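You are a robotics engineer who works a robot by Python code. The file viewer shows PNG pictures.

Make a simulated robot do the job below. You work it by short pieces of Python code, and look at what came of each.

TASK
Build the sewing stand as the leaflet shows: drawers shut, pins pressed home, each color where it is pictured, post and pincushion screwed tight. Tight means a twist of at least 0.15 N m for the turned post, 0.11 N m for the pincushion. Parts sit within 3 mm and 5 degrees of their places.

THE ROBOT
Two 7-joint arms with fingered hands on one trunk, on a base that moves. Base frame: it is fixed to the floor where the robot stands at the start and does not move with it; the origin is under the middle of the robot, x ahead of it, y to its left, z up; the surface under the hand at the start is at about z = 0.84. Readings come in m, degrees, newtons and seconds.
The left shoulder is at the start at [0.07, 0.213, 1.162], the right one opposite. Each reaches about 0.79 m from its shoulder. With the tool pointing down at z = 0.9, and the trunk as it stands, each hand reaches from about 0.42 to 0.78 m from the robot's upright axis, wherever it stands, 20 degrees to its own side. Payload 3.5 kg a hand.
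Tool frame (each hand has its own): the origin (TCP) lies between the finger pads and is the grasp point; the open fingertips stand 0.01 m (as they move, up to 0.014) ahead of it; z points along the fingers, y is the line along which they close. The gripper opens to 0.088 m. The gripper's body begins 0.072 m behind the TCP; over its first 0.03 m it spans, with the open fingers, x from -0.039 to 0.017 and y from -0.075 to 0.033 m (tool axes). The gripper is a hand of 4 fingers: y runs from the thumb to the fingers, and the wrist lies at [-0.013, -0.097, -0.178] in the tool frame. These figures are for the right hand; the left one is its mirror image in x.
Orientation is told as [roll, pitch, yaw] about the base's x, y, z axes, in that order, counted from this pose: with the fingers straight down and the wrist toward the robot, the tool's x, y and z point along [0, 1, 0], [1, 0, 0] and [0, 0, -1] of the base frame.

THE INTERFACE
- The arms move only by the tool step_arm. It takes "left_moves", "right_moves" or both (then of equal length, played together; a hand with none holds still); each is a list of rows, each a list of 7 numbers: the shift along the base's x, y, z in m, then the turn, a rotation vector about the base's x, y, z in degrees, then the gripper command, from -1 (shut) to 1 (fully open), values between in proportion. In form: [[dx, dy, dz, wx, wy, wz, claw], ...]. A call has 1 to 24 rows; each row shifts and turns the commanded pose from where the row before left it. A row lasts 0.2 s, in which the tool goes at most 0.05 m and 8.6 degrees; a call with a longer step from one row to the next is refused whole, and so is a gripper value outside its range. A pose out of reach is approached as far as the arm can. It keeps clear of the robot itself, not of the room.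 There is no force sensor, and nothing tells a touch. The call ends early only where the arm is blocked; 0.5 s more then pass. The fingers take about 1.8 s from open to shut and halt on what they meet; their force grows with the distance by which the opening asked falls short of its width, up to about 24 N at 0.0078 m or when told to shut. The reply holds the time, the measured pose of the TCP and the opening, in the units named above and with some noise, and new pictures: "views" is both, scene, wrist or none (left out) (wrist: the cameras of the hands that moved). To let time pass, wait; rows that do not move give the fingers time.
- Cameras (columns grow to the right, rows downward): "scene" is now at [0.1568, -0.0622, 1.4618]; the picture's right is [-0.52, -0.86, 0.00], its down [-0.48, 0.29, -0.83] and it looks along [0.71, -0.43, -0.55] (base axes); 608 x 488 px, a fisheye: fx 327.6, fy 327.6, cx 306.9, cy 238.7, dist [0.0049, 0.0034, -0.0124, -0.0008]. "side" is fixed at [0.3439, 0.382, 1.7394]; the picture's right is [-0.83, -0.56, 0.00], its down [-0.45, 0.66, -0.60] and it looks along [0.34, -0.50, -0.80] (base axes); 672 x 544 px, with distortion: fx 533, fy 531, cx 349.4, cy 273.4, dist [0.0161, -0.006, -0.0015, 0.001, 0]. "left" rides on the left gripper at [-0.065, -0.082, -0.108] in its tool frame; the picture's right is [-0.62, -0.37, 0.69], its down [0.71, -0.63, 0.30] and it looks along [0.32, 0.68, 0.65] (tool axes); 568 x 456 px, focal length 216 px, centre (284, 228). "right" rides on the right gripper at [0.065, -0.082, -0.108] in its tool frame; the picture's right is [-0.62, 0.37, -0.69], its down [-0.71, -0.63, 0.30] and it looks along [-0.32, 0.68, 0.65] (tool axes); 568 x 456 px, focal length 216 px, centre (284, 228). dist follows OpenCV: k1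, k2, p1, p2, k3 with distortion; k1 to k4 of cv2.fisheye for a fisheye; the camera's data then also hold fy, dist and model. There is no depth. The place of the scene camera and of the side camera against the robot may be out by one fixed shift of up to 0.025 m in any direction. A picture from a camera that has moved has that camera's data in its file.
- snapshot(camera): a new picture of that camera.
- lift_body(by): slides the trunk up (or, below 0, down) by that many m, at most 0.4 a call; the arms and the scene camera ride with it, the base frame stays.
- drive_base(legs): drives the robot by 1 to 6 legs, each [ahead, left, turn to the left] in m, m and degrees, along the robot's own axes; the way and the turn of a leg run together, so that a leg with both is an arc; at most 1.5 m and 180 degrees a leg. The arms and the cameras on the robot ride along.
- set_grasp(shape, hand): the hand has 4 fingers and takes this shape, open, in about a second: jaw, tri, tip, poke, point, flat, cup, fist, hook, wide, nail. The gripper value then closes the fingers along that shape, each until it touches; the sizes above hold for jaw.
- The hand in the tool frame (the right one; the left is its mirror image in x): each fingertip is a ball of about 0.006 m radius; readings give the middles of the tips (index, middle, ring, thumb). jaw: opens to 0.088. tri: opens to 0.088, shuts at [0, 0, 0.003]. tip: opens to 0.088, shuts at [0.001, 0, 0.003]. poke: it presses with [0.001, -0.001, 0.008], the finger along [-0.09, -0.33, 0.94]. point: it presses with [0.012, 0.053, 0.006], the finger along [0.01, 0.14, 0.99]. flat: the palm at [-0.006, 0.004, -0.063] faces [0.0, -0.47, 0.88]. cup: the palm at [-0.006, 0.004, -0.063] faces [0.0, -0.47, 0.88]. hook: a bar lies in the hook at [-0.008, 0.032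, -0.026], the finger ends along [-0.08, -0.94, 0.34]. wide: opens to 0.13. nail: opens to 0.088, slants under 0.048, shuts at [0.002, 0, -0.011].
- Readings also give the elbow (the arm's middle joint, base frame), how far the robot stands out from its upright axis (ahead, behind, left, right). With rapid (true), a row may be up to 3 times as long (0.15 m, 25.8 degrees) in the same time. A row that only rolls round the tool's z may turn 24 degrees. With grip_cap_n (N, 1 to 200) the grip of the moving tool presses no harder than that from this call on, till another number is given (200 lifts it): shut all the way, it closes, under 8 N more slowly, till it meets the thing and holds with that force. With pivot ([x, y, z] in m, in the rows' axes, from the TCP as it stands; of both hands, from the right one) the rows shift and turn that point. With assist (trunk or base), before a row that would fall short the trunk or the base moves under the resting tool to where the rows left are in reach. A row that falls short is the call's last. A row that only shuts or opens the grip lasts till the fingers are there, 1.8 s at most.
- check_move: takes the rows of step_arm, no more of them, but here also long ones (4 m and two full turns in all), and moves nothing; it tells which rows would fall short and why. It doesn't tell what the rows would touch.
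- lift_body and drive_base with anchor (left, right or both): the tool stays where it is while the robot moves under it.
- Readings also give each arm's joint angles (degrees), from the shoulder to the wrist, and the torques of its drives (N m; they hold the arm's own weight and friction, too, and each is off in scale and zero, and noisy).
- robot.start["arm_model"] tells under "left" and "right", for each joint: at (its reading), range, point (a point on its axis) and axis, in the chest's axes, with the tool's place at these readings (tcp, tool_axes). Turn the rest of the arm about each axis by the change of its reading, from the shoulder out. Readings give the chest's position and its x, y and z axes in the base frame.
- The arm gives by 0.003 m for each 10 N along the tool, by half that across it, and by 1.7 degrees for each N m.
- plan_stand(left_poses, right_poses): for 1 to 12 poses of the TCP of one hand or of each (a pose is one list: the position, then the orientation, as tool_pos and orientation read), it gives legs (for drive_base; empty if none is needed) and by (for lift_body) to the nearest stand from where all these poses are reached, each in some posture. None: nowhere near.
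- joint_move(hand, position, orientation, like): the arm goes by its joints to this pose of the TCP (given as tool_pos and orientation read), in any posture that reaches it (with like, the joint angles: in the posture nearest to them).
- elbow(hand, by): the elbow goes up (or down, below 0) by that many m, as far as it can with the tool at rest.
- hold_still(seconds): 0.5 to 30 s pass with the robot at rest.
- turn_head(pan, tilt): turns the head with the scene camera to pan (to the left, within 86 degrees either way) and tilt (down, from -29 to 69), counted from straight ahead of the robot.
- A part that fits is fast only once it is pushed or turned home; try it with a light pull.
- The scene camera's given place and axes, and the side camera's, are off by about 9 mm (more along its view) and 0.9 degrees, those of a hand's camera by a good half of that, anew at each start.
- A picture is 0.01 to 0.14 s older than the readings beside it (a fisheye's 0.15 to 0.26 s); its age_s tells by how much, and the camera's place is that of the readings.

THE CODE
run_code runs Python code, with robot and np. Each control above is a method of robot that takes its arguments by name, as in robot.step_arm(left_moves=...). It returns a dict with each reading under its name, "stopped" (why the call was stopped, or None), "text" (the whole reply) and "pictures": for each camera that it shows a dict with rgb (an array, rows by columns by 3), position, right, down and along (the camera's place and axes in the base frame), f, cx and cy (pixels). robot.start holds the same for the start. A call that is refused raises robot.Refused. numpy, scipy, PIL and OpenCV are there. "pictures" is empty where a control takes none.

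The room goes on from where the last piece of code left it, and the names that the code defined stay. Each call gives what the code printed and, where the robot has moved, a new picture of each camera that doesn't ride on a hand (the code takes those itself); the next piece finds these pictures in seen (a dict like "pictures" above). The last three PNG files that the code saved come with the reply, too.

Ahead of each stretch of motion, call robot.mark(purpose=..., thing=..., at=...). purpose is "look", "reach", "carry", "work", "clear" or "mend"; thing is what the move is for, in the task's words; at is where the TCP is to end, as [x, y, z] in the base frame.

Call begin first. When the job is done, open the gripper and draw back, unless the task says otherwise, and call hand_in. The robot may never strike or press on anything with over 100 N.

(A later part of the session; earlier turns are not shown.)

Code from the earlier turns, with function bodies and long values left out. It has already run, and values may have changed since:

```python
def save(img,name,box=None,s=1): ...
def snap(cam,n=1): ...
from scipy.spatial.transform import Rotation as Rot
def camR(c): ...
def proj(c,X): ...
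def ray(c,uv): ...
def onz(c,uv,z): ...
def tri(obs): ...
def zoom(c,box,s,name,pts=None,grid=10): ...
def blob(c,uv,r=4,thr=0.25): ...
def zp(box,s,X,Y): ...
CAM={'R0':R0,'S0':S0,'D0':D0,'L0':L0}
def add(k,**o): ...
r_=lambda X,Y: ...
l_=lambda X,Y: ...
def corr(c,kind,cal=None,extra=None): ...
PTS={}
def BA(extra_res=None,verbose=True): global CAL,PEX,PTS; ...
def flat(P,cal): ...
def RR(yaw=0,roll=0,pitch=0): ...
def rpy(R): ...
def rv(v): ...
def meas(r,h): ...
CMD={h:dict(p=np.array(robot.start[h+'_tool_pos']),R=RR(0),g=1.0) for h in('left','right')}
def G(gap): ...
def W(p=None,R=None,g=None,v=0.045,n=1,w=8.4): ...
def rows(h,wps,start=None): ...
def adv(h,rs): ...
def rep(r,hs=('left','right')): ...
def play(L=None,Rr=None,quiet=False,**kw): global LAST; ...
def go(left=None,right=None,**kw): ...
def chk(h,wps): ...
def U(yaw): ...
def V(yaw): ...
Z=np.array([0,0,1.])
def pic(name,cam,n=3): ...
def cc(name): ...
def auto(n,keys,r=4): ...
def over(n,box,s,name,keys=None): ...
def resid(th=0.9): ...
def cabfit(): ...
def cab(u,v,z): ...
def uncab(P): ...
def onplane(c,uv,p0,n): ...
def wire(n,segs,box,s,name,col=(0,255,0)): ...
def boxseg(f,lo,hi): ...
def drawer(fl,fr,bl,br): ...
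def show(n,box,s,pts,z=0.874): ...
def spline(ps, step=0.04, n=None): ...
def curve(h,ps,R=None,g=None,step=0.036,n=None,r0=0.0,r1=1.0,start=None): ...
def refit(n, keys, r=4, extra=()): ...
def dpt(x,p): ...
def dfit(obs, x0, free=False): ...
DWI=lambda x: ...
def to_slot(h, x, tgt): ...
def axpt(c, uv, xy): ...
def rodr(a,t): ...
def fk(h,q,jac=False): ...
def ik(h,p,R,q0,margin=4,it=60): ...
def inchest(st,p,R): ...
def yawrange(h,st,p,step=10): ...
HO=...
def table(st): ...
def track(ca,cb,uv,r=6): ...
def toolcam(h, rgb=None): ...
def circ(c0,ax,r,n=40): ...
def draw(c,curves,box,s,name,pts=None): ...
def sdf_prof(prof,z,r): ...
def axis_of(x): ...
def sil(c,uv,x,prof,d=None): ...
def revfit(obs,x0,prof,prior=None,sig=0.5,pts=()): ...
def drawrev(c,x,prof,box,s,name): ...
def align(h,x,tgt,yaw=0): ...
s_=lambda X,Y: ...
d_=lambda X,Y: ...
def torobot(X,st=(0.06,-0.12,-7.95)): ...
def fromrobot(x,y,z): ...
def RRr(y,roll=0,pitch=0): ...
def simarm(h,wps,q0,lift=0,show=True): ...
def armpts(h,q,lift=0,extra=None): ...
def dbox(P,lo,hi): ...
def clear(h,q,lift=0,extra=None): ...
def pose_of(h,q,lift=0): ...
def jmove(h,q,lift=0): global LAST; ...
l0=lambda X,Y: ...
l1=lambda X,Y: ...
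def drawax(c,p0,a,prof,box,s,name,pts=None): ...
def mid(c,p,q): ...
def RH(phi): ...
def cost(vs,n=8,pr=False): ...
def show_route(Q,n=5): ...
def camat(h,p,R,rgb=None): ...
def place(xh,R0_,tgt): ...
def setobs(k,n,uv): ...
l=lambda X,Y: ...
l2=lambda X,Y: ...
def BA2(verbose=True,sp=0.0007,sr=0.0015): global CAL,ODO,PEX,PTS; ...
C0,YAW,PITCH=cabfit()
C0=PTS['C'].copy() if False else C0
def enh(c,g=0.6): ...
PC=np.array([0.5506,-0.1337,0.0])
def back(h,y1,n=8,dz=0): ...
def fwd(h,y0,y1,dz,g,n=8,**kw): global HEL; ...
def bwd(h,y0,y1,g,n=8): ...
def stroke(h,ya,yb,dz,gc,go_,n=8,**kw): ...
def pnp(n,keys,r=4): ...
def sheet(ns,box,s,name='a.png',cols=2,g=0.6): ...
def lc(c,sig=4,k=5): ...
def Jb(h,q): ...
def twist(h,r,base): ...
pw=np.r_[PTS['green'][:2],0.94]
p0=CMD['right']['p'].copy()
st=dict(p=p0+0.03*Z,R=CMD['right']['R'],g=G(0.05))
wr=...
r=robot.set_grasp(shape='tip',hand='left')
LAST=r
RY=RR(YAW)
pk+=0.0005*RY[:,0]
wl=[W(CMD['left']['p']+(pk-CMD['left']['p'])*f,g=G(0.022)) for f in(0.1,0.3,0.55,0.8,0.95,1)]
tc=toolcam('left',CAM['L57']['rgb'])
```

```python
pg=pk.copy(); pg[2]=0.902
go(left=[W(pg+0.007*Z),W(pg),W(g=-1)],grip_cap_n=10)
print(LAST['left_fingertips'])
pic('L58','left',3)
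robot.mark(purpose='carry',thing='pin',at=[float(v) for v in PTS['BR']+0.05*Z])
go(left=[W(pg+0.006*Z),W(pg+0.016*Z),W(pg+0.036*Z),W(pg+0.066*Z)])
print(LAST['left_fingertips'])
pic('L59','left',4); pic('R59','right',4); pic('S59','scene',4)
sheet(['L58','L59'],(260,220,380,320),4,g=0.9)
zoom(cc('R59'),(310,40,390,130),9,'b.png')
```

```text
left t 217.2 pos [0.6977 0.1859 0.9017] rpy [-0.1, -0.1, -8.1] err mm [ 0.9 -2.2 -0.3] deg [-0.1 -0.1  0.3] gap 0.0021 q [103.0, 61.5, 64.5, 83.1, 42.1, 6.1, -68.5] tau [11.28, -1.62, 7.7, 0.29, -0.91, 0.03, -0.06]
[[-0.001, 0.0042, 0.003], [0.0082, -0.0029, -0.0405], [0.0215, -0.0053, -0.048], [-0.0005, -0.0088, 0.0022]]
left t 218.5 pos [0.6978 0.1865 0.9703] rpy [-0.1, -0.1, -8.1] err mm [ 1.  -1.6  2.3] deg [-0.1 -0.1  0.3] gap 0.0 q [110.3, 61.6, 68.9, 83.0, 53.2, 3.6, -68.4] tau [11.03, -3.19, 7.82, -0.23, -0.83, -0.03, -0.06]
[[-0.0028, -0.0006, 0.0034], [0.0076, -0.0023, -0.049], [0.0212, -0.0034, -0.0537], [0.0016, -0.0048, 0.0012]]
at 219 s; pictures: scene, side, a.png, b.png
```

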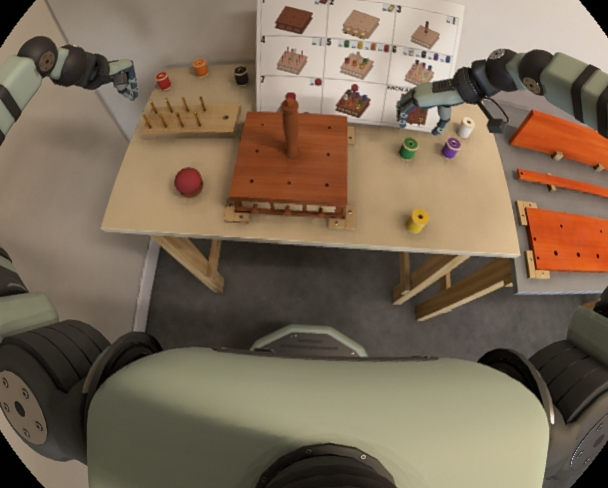

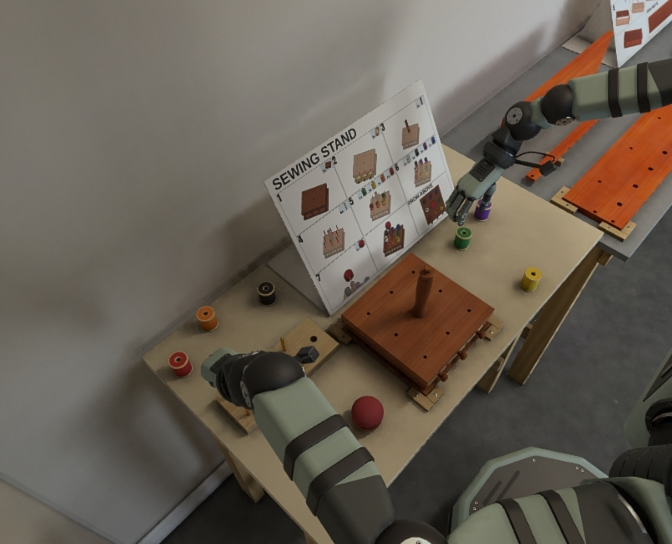

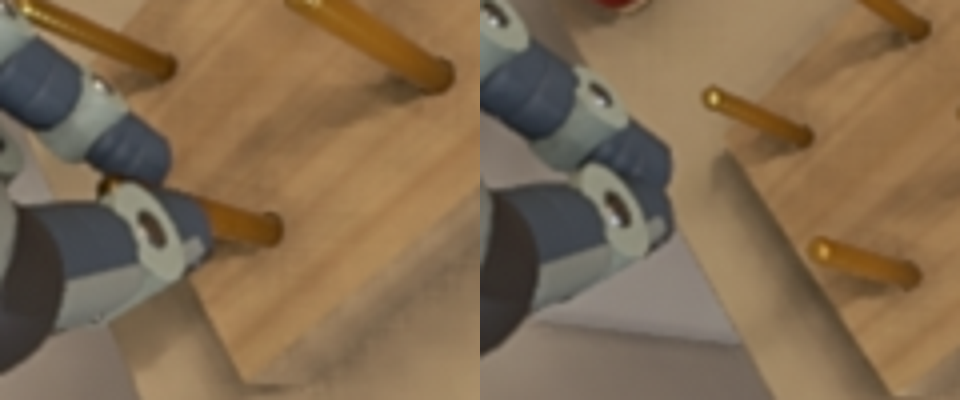

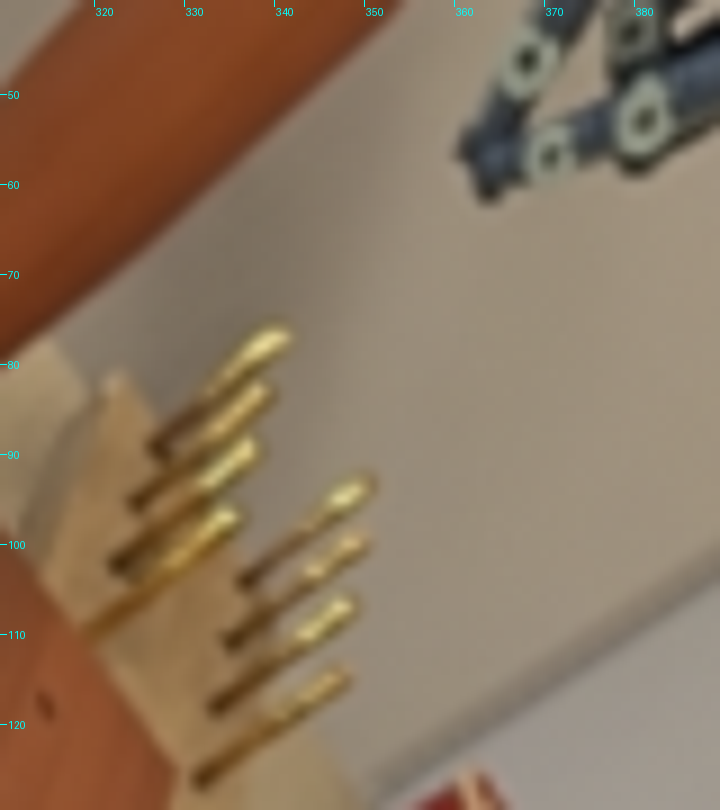

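```python
tc=toolcam('left',CAM['L58']['rgb'])
zoom(enh(tc,.8),(265,235,345,305),11,'a.png',proj(tc,[[-0.0005,0,0.902-0.9075],[-0.0005,0,0.902-0.862],[-0.001,0.0042,0.003],[-0.0005,-0.0088,0.0022]]),grid=5)
over('L59',(300,220,420,320),8,'b.png',[k for k in PTS if k[:2] in('tb','tf','ub','uf')])
over('L56',(300,220,420,320),8,'c.png',[k for k in PTS if k[:2] in('tb','tf','ub','uf')])
```

```text
at 219 s; pictures: a.png, b.png, c.png
```

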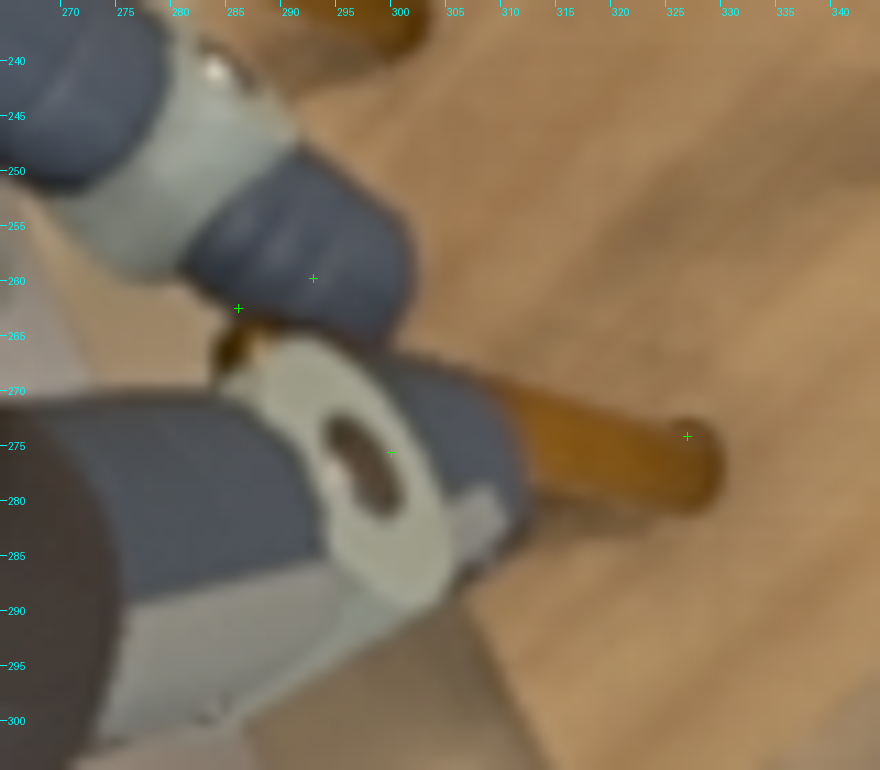

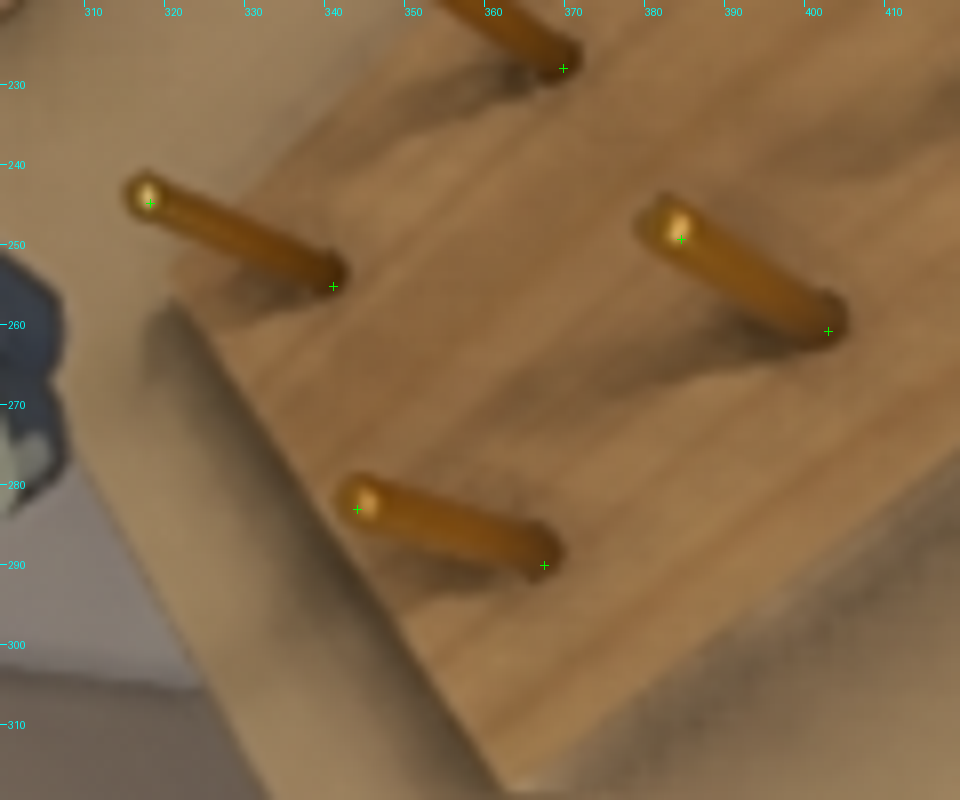

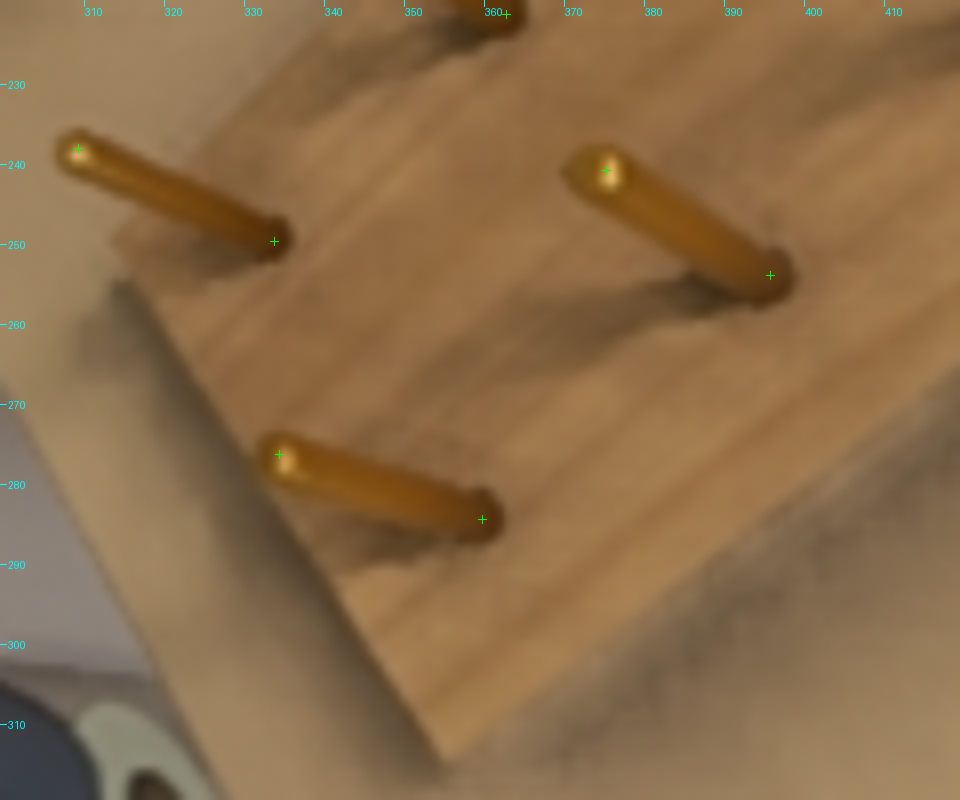

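```python
pg=pk+0.0013*RY[:,0]+0.0008*RY[:,1]; pg[2]=0.893
robot.mark(purpose='mend',thing='pin',at=[float(v) for v in pg])
go(left=[W(pg+0.06*Z,g=G(0.02)),W(pg+0.04*Z),W(pg+0.02*Z),W(pg+0.006*Z),W(pg)],grip_cap_n=6)
print(LAST['left_fingertips']); pic('L60','left',4)
tc=toolcam('left',CAM['L60']['rgb']); ft=np.array(LAST['left_fingertips'])
zoom(enh(tc,.8),(255,230,345,305),10,'a.png',proj(tc,[[-0.0005,-0.0018,pg[2]-0.9075],[-0.0005,-0.0018,pg[2]-0.862],ft[0],ft[3]]),grid=5)
```

```text
left t 220.0 pos [0.6976 0.1881 0.8935] rpy [-0.1, 0.0, -8.1] err mm [-0.1 -1.2  0.5] deg [-0.1  0.   0.3] gap 0.0191 q [101.3, 61.3, 64.8, 82.5, 40.9, 6.3, -69.0] tau [12.16, -0.89, 7.42, 0.02, -0.91, -0.05, -0.1]
[[0.0008, 0.0152, 0.0032], [0.0077, -0.0027, -0.0392], [0.0206, -0.0068, -0.0472], [-0.0004, -0.0158, 0.0033]]
at 220 s; pictures: scene, side, a.png
```

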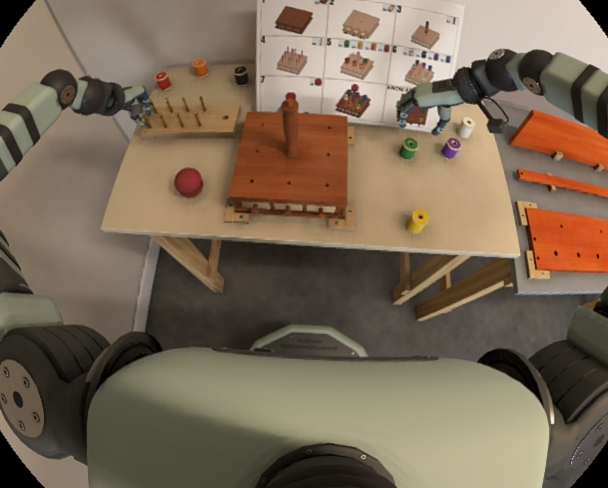

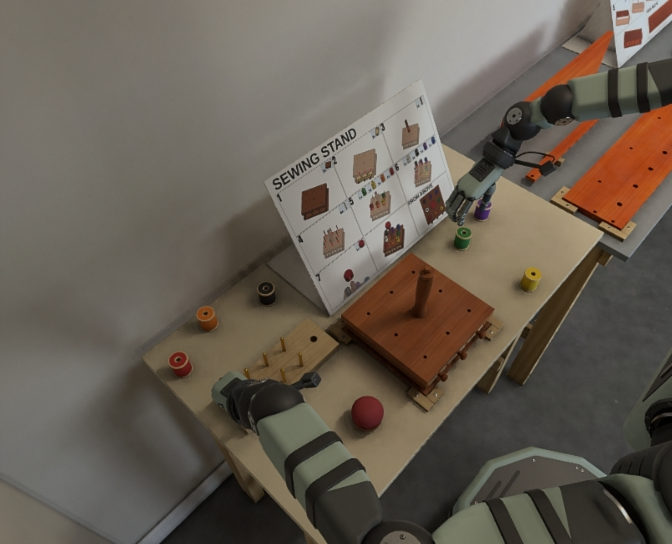

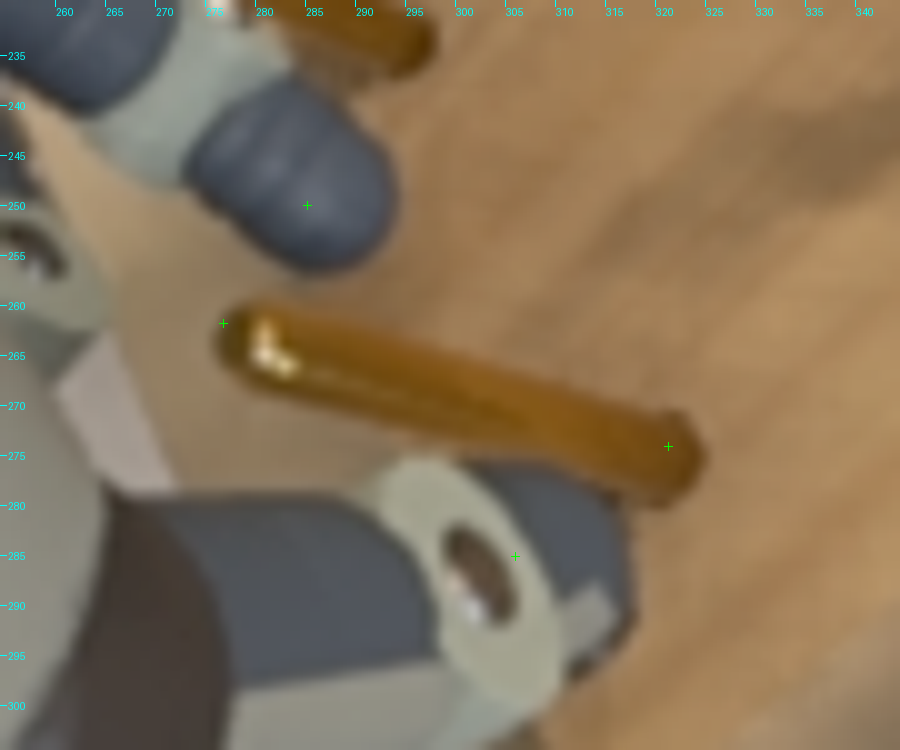

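```python
go(left=[W(g=G(0.002))],grip_cap_n=6)
print(LAST['left_fingertips']); pic('L61','left',3)
robot.mark(purpose='carry',thing='pin',at=[float(v) for v in PTS['BR']+0.04*Z])
go(left=[W(pg+0.003*Z),W(pg+0.008*Z)])
print(LAST['left_fingertips']); pic('L62','left',3)
sheet(['L61','L62'],(265,240,345,305),6,g=0.8)
```

```text
left t 221.5 pos [0.6977 0.1882 0.8937] rpy [-0.1, 0.0, -8.1] err mm [-0.  -1.1  0.7] deg [-0.1  0.   0.3] gap 0.0053 q [101.4, 61.4, 64.8, 82.5, 40.9, 6.3, -69.0] tau [11.55, -1.44, 7.75, 0.03, -0.88, 0.02, -0.06]
[[-0.0012, 0.0073, 0.0027], [0.0067, -0.003, -0.0462], [0.021, -0.0059, -0.051], [0.0006, -0.0078, 0.0016]]
left t 222.4 pos [0.6992 0.1879 0.9008] rpy [-0.1, -0.1, -8.1] err mm [ 1.5 -1.4 -0.2] deg [-0.1 -0.1  0.3] gap 0.0053 q [102.3, 61.4, 64.9, 82.6, 41.8, 6.0, -68.9] tau [11.44, -1.69, 7.61, -0.21, -0.87, 0.03, -0.06]
[[-0.0012, 0.0073, 0.0027], [0.0068, -0.0014, -0.0488], [0.0205, -0.0036, -0.0542], [0.0006, -0.0078, 0.0016]]
at 222 s; pictures: scene, side, a.png
```

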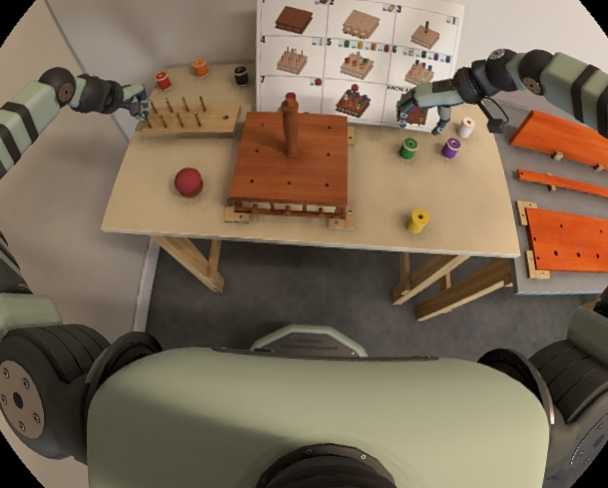

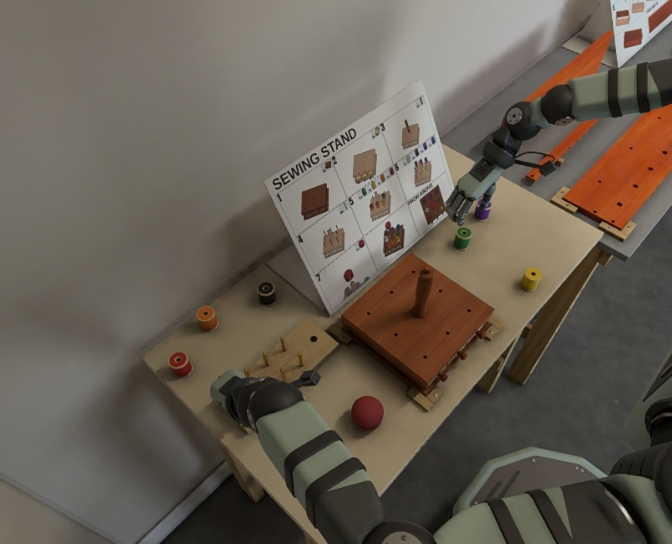

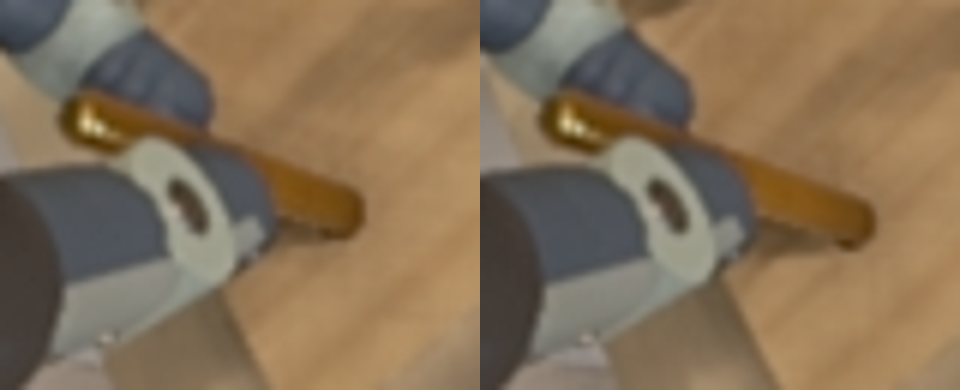

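```python
go(left=[W(pg+0.016*Z),W(pg+0.028*Z),W(pg+0.05*Z),W(pg+0.076*Z)])
print(LAST['left_fingertips']); pic('L63','left',4); pic('R63','right',4); pic('S63','scene',4)
tc=toolcam('left',CAM['L63']['rgb'])
zoom(enh(tc,.8),(265,240,355,305),10,'a.png',proj(tc,[[0,0,z] for z in(-0.013,0.003,0.04,0.05)]),grid=5)
zoom(cc('R63'),(320,30,400,110),9,'b.png',grid=5)
zoom(cc('S63'),(110,70,170,130),12,'c.png',grid=5)
```

```text
left t 223.7 pos [0.6994 0.1887 0.9699] rpy [-0.1, 0.0, -8.1] err mm [ 1.7 -0.6  0.9] deg [-0.1  0.   0.3] gap 0.0053 q [110.7, 61.2, 68.5, 82.2, 53.2, 3.1, -68.7] tau [12.0, -3.29, 7.79, 0.54, -0.82, 0.04, 0.0]
[[-0.0012, 0.0073, 0.0027], [0.0068, -0.0014, -0.0488], [0.0216, -0.0036, -0.0548], [0.0006, -0.0078, 0.0016]]
at 224 s; pictures: scene, side, a.png, b.png, c.png
```

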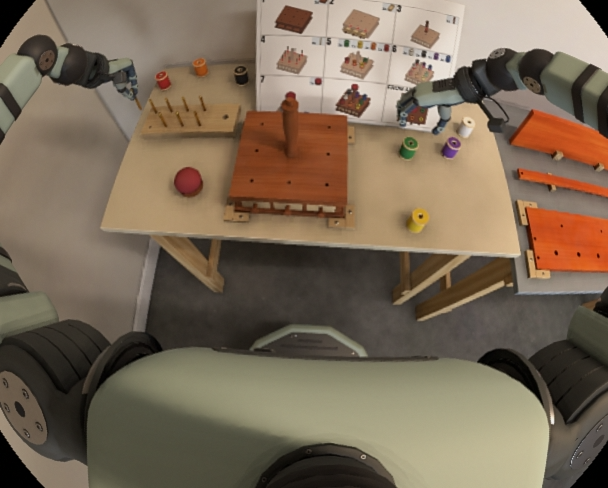

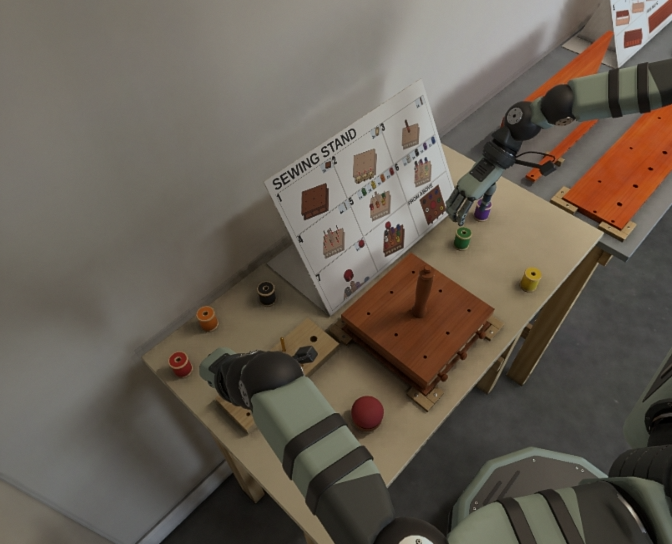

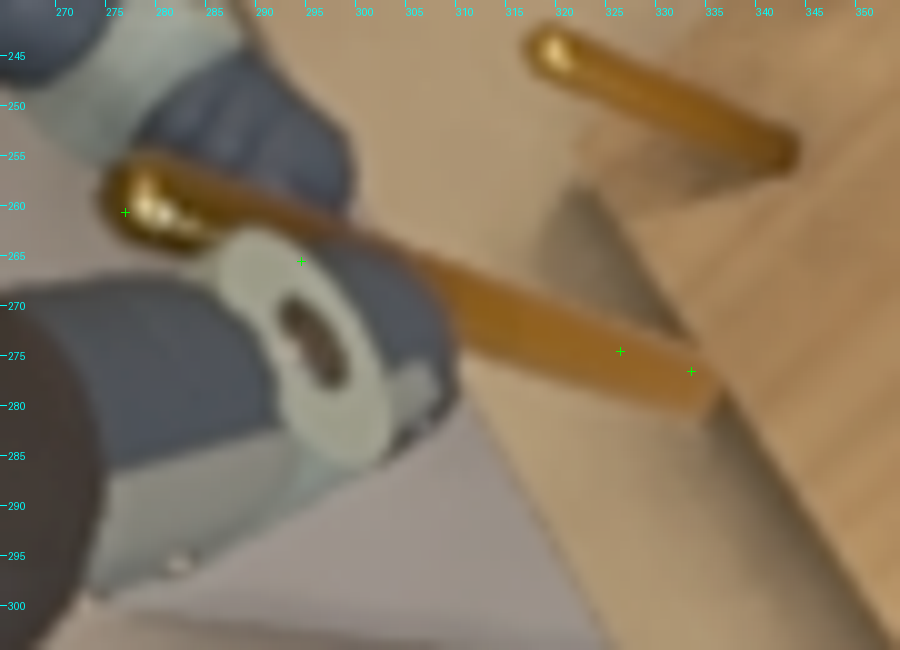

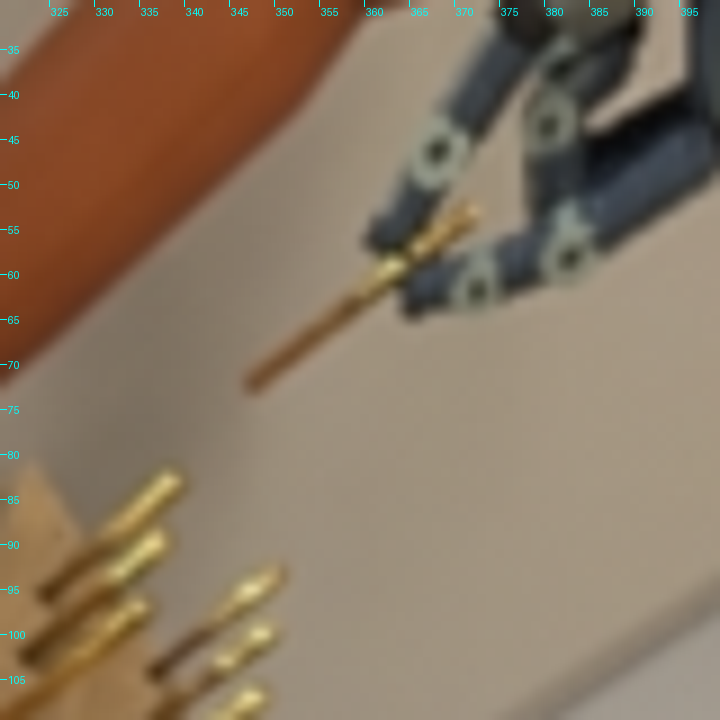

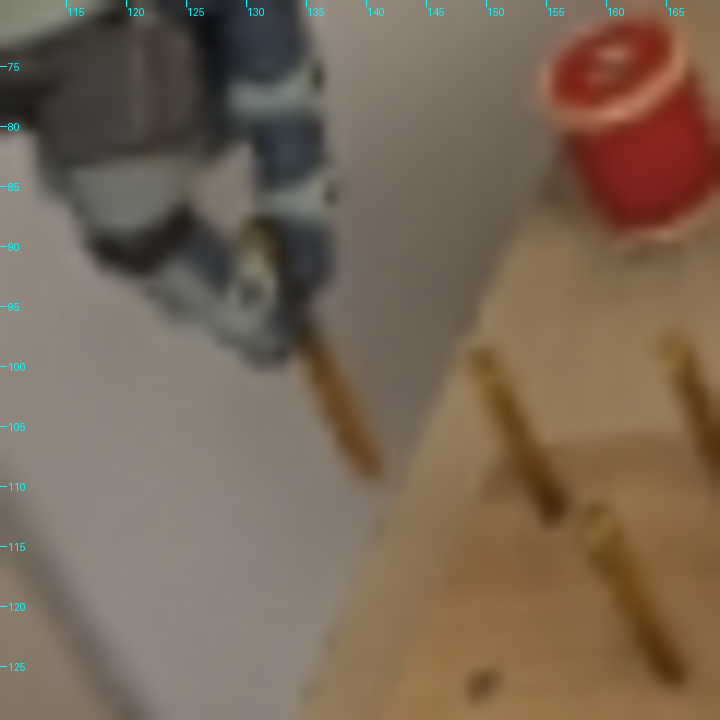

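```python
refit('R63',['FL','FM','FR','MR','BR','BM']); refit('S63',['MR','BR','FM','FR','ML','FL'])
pc,Rc=CMD['left']['p'],CMD['left']['R']
cL=camat('left',pc,Rc,CAM['L63']['rgb'])
T,e1=tri([(cL,(278.5,259.5)),(cc('R63'),(371.3,53.2)),(cc('S63'),(131,88.8))]); B,e2=tri([(cL,(334,277.8)),(cc('R63'),(347.3,72.4)),(cc('S63'),(140.5,108.5))])
print(Rc.T@(T-pc),e1); print(Rc.T@(B-pc),e2, np.linalg.norm(T-B))
d=Rc.T@(B-T); print('tilt',np.degrees(d[:2]/d[2]))
# rack pins for the same cameras
for k in('tf1','tb0','tb1'): print(k,proj(cc('R63'),PTS[k])[0],proj(cc('S63'),PTS[k])[0])
```

```text
R63 pre [[-0.8, -1.8], [-1.4, -2.1], [-1.8, -1.9], [-1.0, -1.3], [-0.7, -1.1], [-0.4, -1.2]] ex [-0.6802 -0.2124 -1.1432] [ 0.1535 -0.0491 -0.0466]
S63 pre [[0.7, 0.8], [0.6, 0.6], [0.3, 1.0], [0.8, 1.0], [0.6, 0.9], [0.2, 1.1]] ex [ 0.1281  0.4023 -0.1797] [-0.12    0.0805 -0.0044]
[-0.0032  0.0014 -0.0122] [array([ 2. , -3.7]), array([0. , 0.2]), array([-1.2,  0.4])]
[-0.0028 -0.0013  0.047 ] [array([ 0.9, -2.7]), array([0. , 0.1]), array([-1. ,  0.5])] 0.05923450035226807
tilt [ 0.4033 -2.596 ]
tf1 [340.1889  83.0048] [158.1115 112.6153]
tb0 [351.5976  93.2972] [148.5705  98.8254]
tb1 [350.7604  99.7736] [164.5812  97.4399]
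at 224 s; pictures: none, as the robot has not moved
```

```python
def grid(lo,hi,s=0.006):
    ax=[np.linspace(a,b,max(2,int(np.ceil((b-a)/s))+1)) for a,b in zip(lo,hi)]
    return np.array(np.meshgrid(*ax)).reshape(3,-1).T
def handpts(h,gap=0.02):
    e=gap/2+0.014
    P=np.vstack([grid((-.039,-.075,-.102),(.02,.035,-.072)),grid((-.039,-max(.057,e+.02),-.072),(.02,max(.045,e+.015),-.035)),grid((-.032,-e-.015,-.035),(.013,e+.012,-.012)),grid((-.03,-e,-.012),(.012,e,.009)),
      grid((-.045,-.11,-.16),(.03,.02,-.102),.01),grid((.045,-.10,-.128),(.085,-.062,-.088)),grid((-.06,-.14,-.22),(.04,-.05,-.14),.012)])
    if h=='left': P=P*[-1,1,1]
    return P
def postd(X,cush=False):
    r=np.hypot(X[:,0]-PC[0],X[:,1]-PC[1])
    d1=np.hypot(np.maximum(r-.0135,0),np.maximum(X[:,2]-1.027,0)); d2=np.hypot(np.maximum(r-.006,0),np.maximum(X[:,2]-1.038,0)); return np.minimum(d1,d2)
def leafd(X):
    uv=np.array([uncab(x)[:2] for x in X]); n=np.array([-.266,.15]); n/=np.linalg.norm(n)
    d=(uv[:,0]-.135)*n[0]+(X[:,2]-.8393)*n[1]; return np.where((uv[:,1]<.11)&(uv[:,1]>-.34),d,1)
def hclear(h,wps,gap=0.02,start=None):
    P=handpts(h,gap); s=start or CMD[h]; p,R=s['p'],s['R']; out=[]
    for w in wps:
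        p=p if w['p'] is None else np.array(w['p']); R=R if w['R'] is None else w['R']; X=P@R.T+p
        out.append((postd(X).min(),leafd(X[::15]).min()))
    out=np.array(out); print('post',np.round(out[:,0]*1000).astype(int),'leaflet min',round(out[:,1].min()*1000))
def pinpose(B,d,tgt,yaw):
    # hand pose that sets the held thing's point B (tool frame), axis d (tool frame, pointing down), upright on tgt
    R=RR(yaw); a=R@(d/np.linalg.norm(d)); k=np.cross(a,-Z); R=Rot.from_rotvec(k).as_matrix()@R
    return np.array(tgt)-R@B,R
Bt=np.array([-0.0002,-0.0023,0.049]); dt=np.array([0.003,-0.043,1])
p,R=pinpose(Bt,dt,PTS['BR']+0.006*Z,YAW+12); print(p,rpy(R))
wl=curve('left',[cab(.105,.12,.095),cab(.095,0,.10),p+[0.003,0.004,0.022],p],R,step=0.04)
print(len(wl)); hclear('left',wl,0.006); chk('left',wl)
```

```text
[ 0.6063 -0.2082  0.9552] [-0.1718 -2.4614  3.6165]
14
post [220 194 167 137 106  75  50  45  38  28  16   7  20  25] leaflet min 83
every row is in reach
left fingertips at the last pose, as now bent (base frame): [[0.614, -0.209, 0.953], [0.602, -0.202, 1.004], [0.599, -0.188, 1.01], [0.6, -0.209, 0.953]]
at 224 s; pictures: scene, side
```

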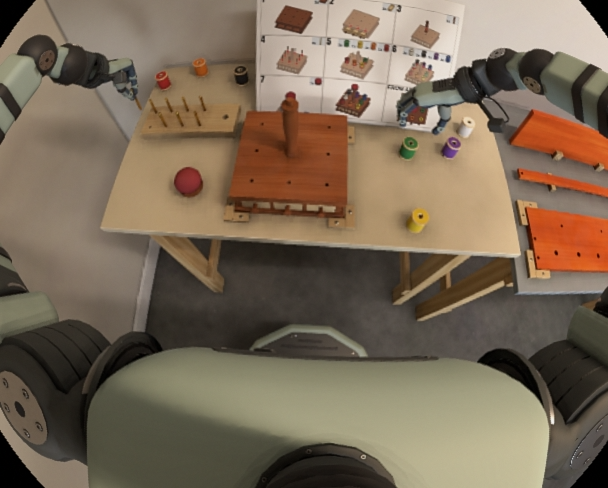

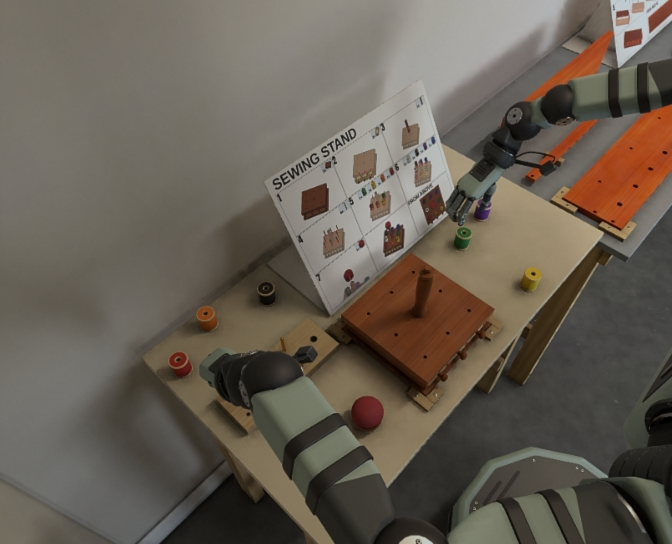

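```python
wl=curve('left',[cab(.105,.12,.095),cab(.102,0,.105),cab(.085,-.058,.097),p+[0.002,-0.001,0.016],p],R,step=0.04)
hclear('left',wl,0.006)
robot.mark(purpose='carry',thing='pin',at=[float(v) for v in p])
go(left=wl)
print(LAST['left_fingertips']); pic('L64','left',4); pic('R64','right',4); pic('S64','scene',4)
tc=toolcam('left',CAM['L64']['rgb'])
zoom(enh(tc,.7),(265,240,355,305),10,'a.png',proj(tc,[Bt,Bt+0.006*dt,Bt-0.061*dt]),grid=5)
refit('R64',['FL','FM','FR','MR','BM'])
u=proj(cc('R64'),PTS['BR'])[0].astype(int)
zoom(enh(cc('R64'),.7),(u[0]-15,u[1]-50,u[0]+65,u[1]+15),11,'b.png',proj(cc('R64'),[PTS['BR']+z*Z for z in(0,.006,.067)]),grid=5)
```

```text
post [221 196 170 141 111  82  55  46  48  37  30  21  23  25  25] leaflet min 82
left t 227.3 pos [ 0.6082 -0.2116  0.9574] rpy [-0.1, -2.4, 3.6] err mm [ 1.9 -3.4  2.2] deg [ 0.1  0.1 -0. ] gap 0.0048 q [114.4, -3.4, 63.7, 85.1, 71.0, 12.4, 9.7] tau [13.8, 3.21, 6.03, -1.22, 0.2, 0.33, -0.09]
[[-0.0012, 0.0073, 0.0027], [0.0068, -0.0014, -0.0488], [0.0216, -0.0036, -0.0548], [-0.0004, -0.0074, 0.0023]]
R64 pre [[-0.9, -1.3], [-1.1, -1.5], [-1.4, -1.4], [-0.8, -1.0], [-0.6, -0.5]] ex [-0.4326 -0.2046 -0.7905] [ 0.0921 -0.1023 -0.0277]
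at 227 s; pictures: scene, side, a.png, b.png
```

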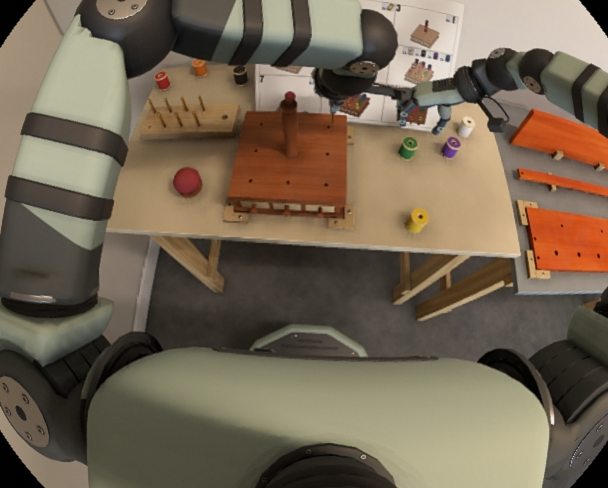

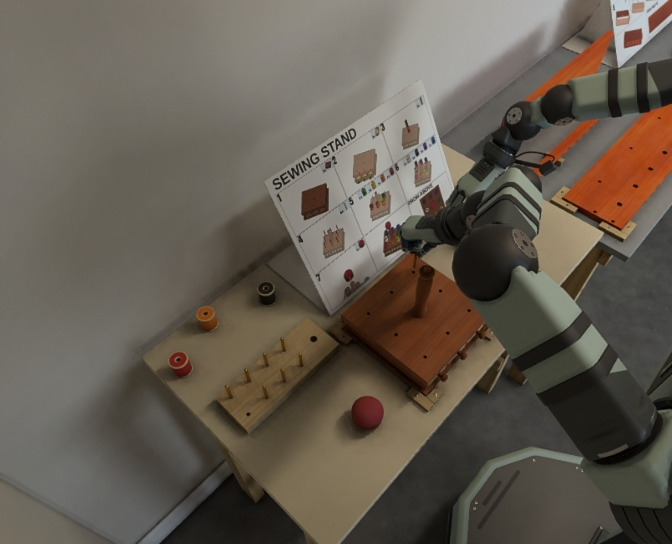

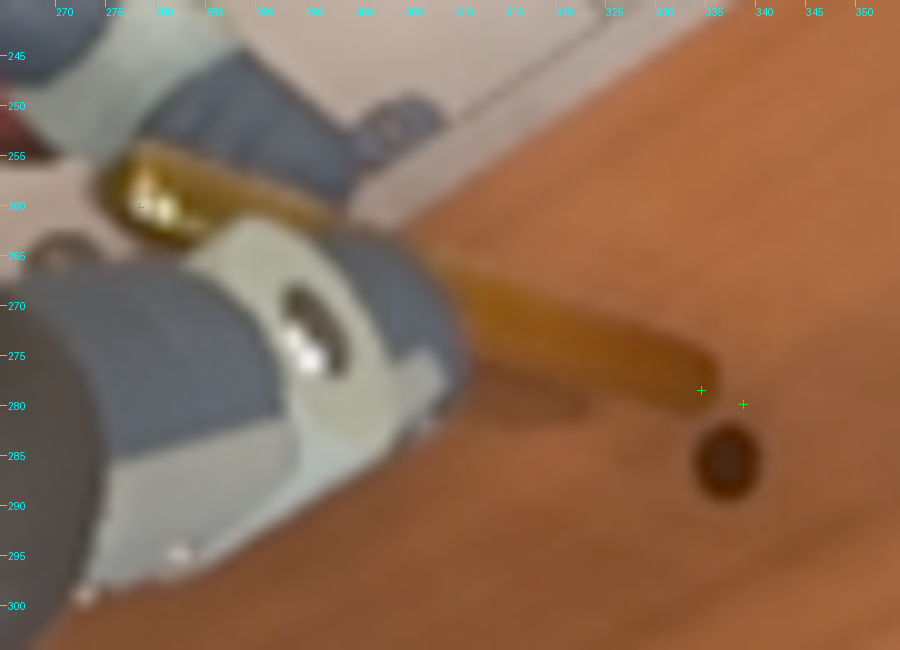

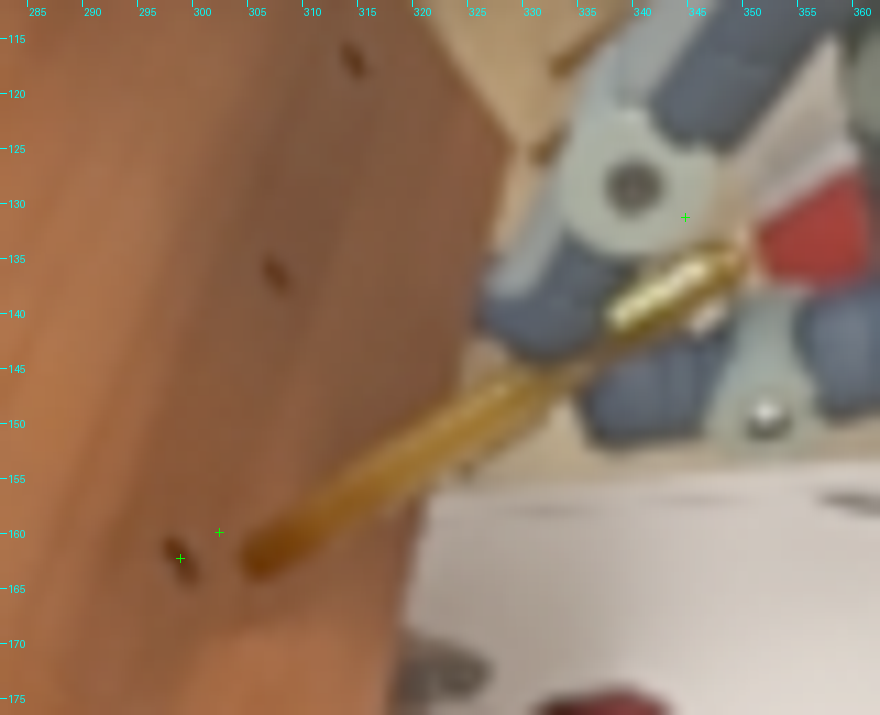

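```python
def rel(H,obs):
    # obs: (camera, uv of thing, uv of the reference H in the same picture)
    o=[(c,np.array(u)-np.array(uh)+proj(c,H)[0]) for c,u,uh in obs]
    X,e=tri(o); return X-H,e
cL=camat('left',CMD['left']['p'],CMD['left']['R'],CAM['L64']['rgb']); cR=cc('R64'); H=PTS['BR']
hL=blob(cL,(337,285.5),7); hR=blob(cR,proj(cR,H)[0],4); print(hL,hR,proj(cL,H),proj(cc('L64'),H))
cL=cc('L64')
b,e=rel(H,[(cL,(333.5,277.4),hL),(cR,(305.4,162.2),hR)]); print(b*1000,e)
t,e=rel(H,[(cL,(277.8,258.7),hL),(cR,(349,135),hR)]); print(t*1000,e,np.linalg.norm(t-b),np.degrees((t-b)[:2]/(t-b)[2]))
refit('S64',['MR','FM','FR','ML','FL','BL'])
u=proj(cc('S64'),H)[0].astype(int)
zoom(enh(cc('S64'),.7),(u[0]-20,u[1]-30,u[0]+20,u[1]+10),16,'b.png',proj(cc('S64'),[H,H+b,H+t]),grid=5)
```

```text
[336.5795 284.6713] [299.0038 162.4291] [[338.8579 279.9355]] [[338.457  286.5961]]
[ 1.7488 -4.9273  9.6313] [array([-0.1, -0.2]), array([-0.1, -0.1])]
[ 2.9201 -4.9857 69.5267] [array([-0.4, -0.9]), array([-0.5, -0.3])] 0.05990683639645736 [ 1.1205 -0.0558]
S64 pre [[0.6, 0.7], [0.6, 1.0], [0.9, 0.9], [0.4, 1.2], [0.7, 0.9], [0.2, 0.6]] ex [ 0.2487  0.3628 -0.0994] [-0.1164  0.0828 -0.0491]
at 227 s; pictures: b.png
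```

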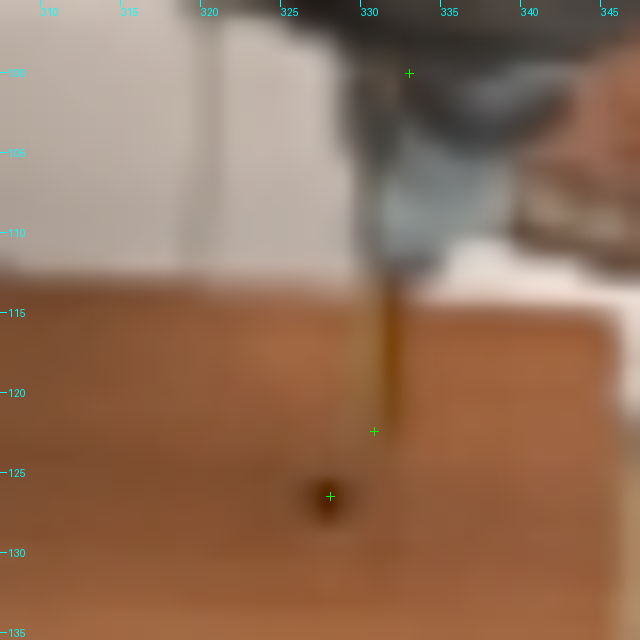

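```python
b,e=rel(H,[(cL,(333.5,277.4),(337.2,285.7)),(cR,(305.4,162.2),hR)]); print(b*1000,e)
p1=CMD['left']['p']-b+0.002*Z
go(left=[W(p1+0.004*Z),W(p1)])
def look(n,k,keys=None):
    pic('L%d'%n,'left',4); pic('R%d'%n,'right',4)
    refit('R%d'%n,keys or [q for q in('FL','FM','FR','MR','BM','BR') if q!=k and q not in DONE])
    cL=cc('L%d'%n); cR=cc('R%d'%n); H=PTS[k]
    zoom(enh(cL,.7),(265,240,355,305),10,'a.png',grid=5)
    u=proj(cR,H)[0].astype(int)
    zoom(enh(cR,.7),(u[0]-15,u[1]-50,u[0]+65,u[1]+15),11,'b.png',proj(cR,[H+z*Z for z in(0,.06)]),grid=5); print(proj(cL,H),proj(cR,H))
DONE=[]
look(65,'BR')
```

```text
[ 2.2807 -4.8139  9.6213] [array([0.1, 0.3]), array([0.1, 0.1])]
left t 228.8 pos [ 0.605  -0.2036  0.9492] rpy [0.0, -2.3, 3.6] err mm [ 0.9 -0.2  1.6] deg [ 0.2  0.2 -0. ] gap 0.0048 q [113.8, -2.2, 63.1, 87.2, 70.4, 13.8, 10.6] tau [13.66, 2.79, 5.86, -1.33, 0.07, 0.39, -0.07]
R65 pre [[-1.0, -1.7], [-1.3, -1.9], [-1.6, -2.1], [-1.0, -1.6], [-0.8, -1.5]] ex [-0.7095 -0.7957 -0.5239] [ 0.14   -0.0807 -0.0446]
[[338.0562 277.2485]] [[299.0338 162.7623]]
at 229 s; pictures: scene, side, a.png, b.png
```

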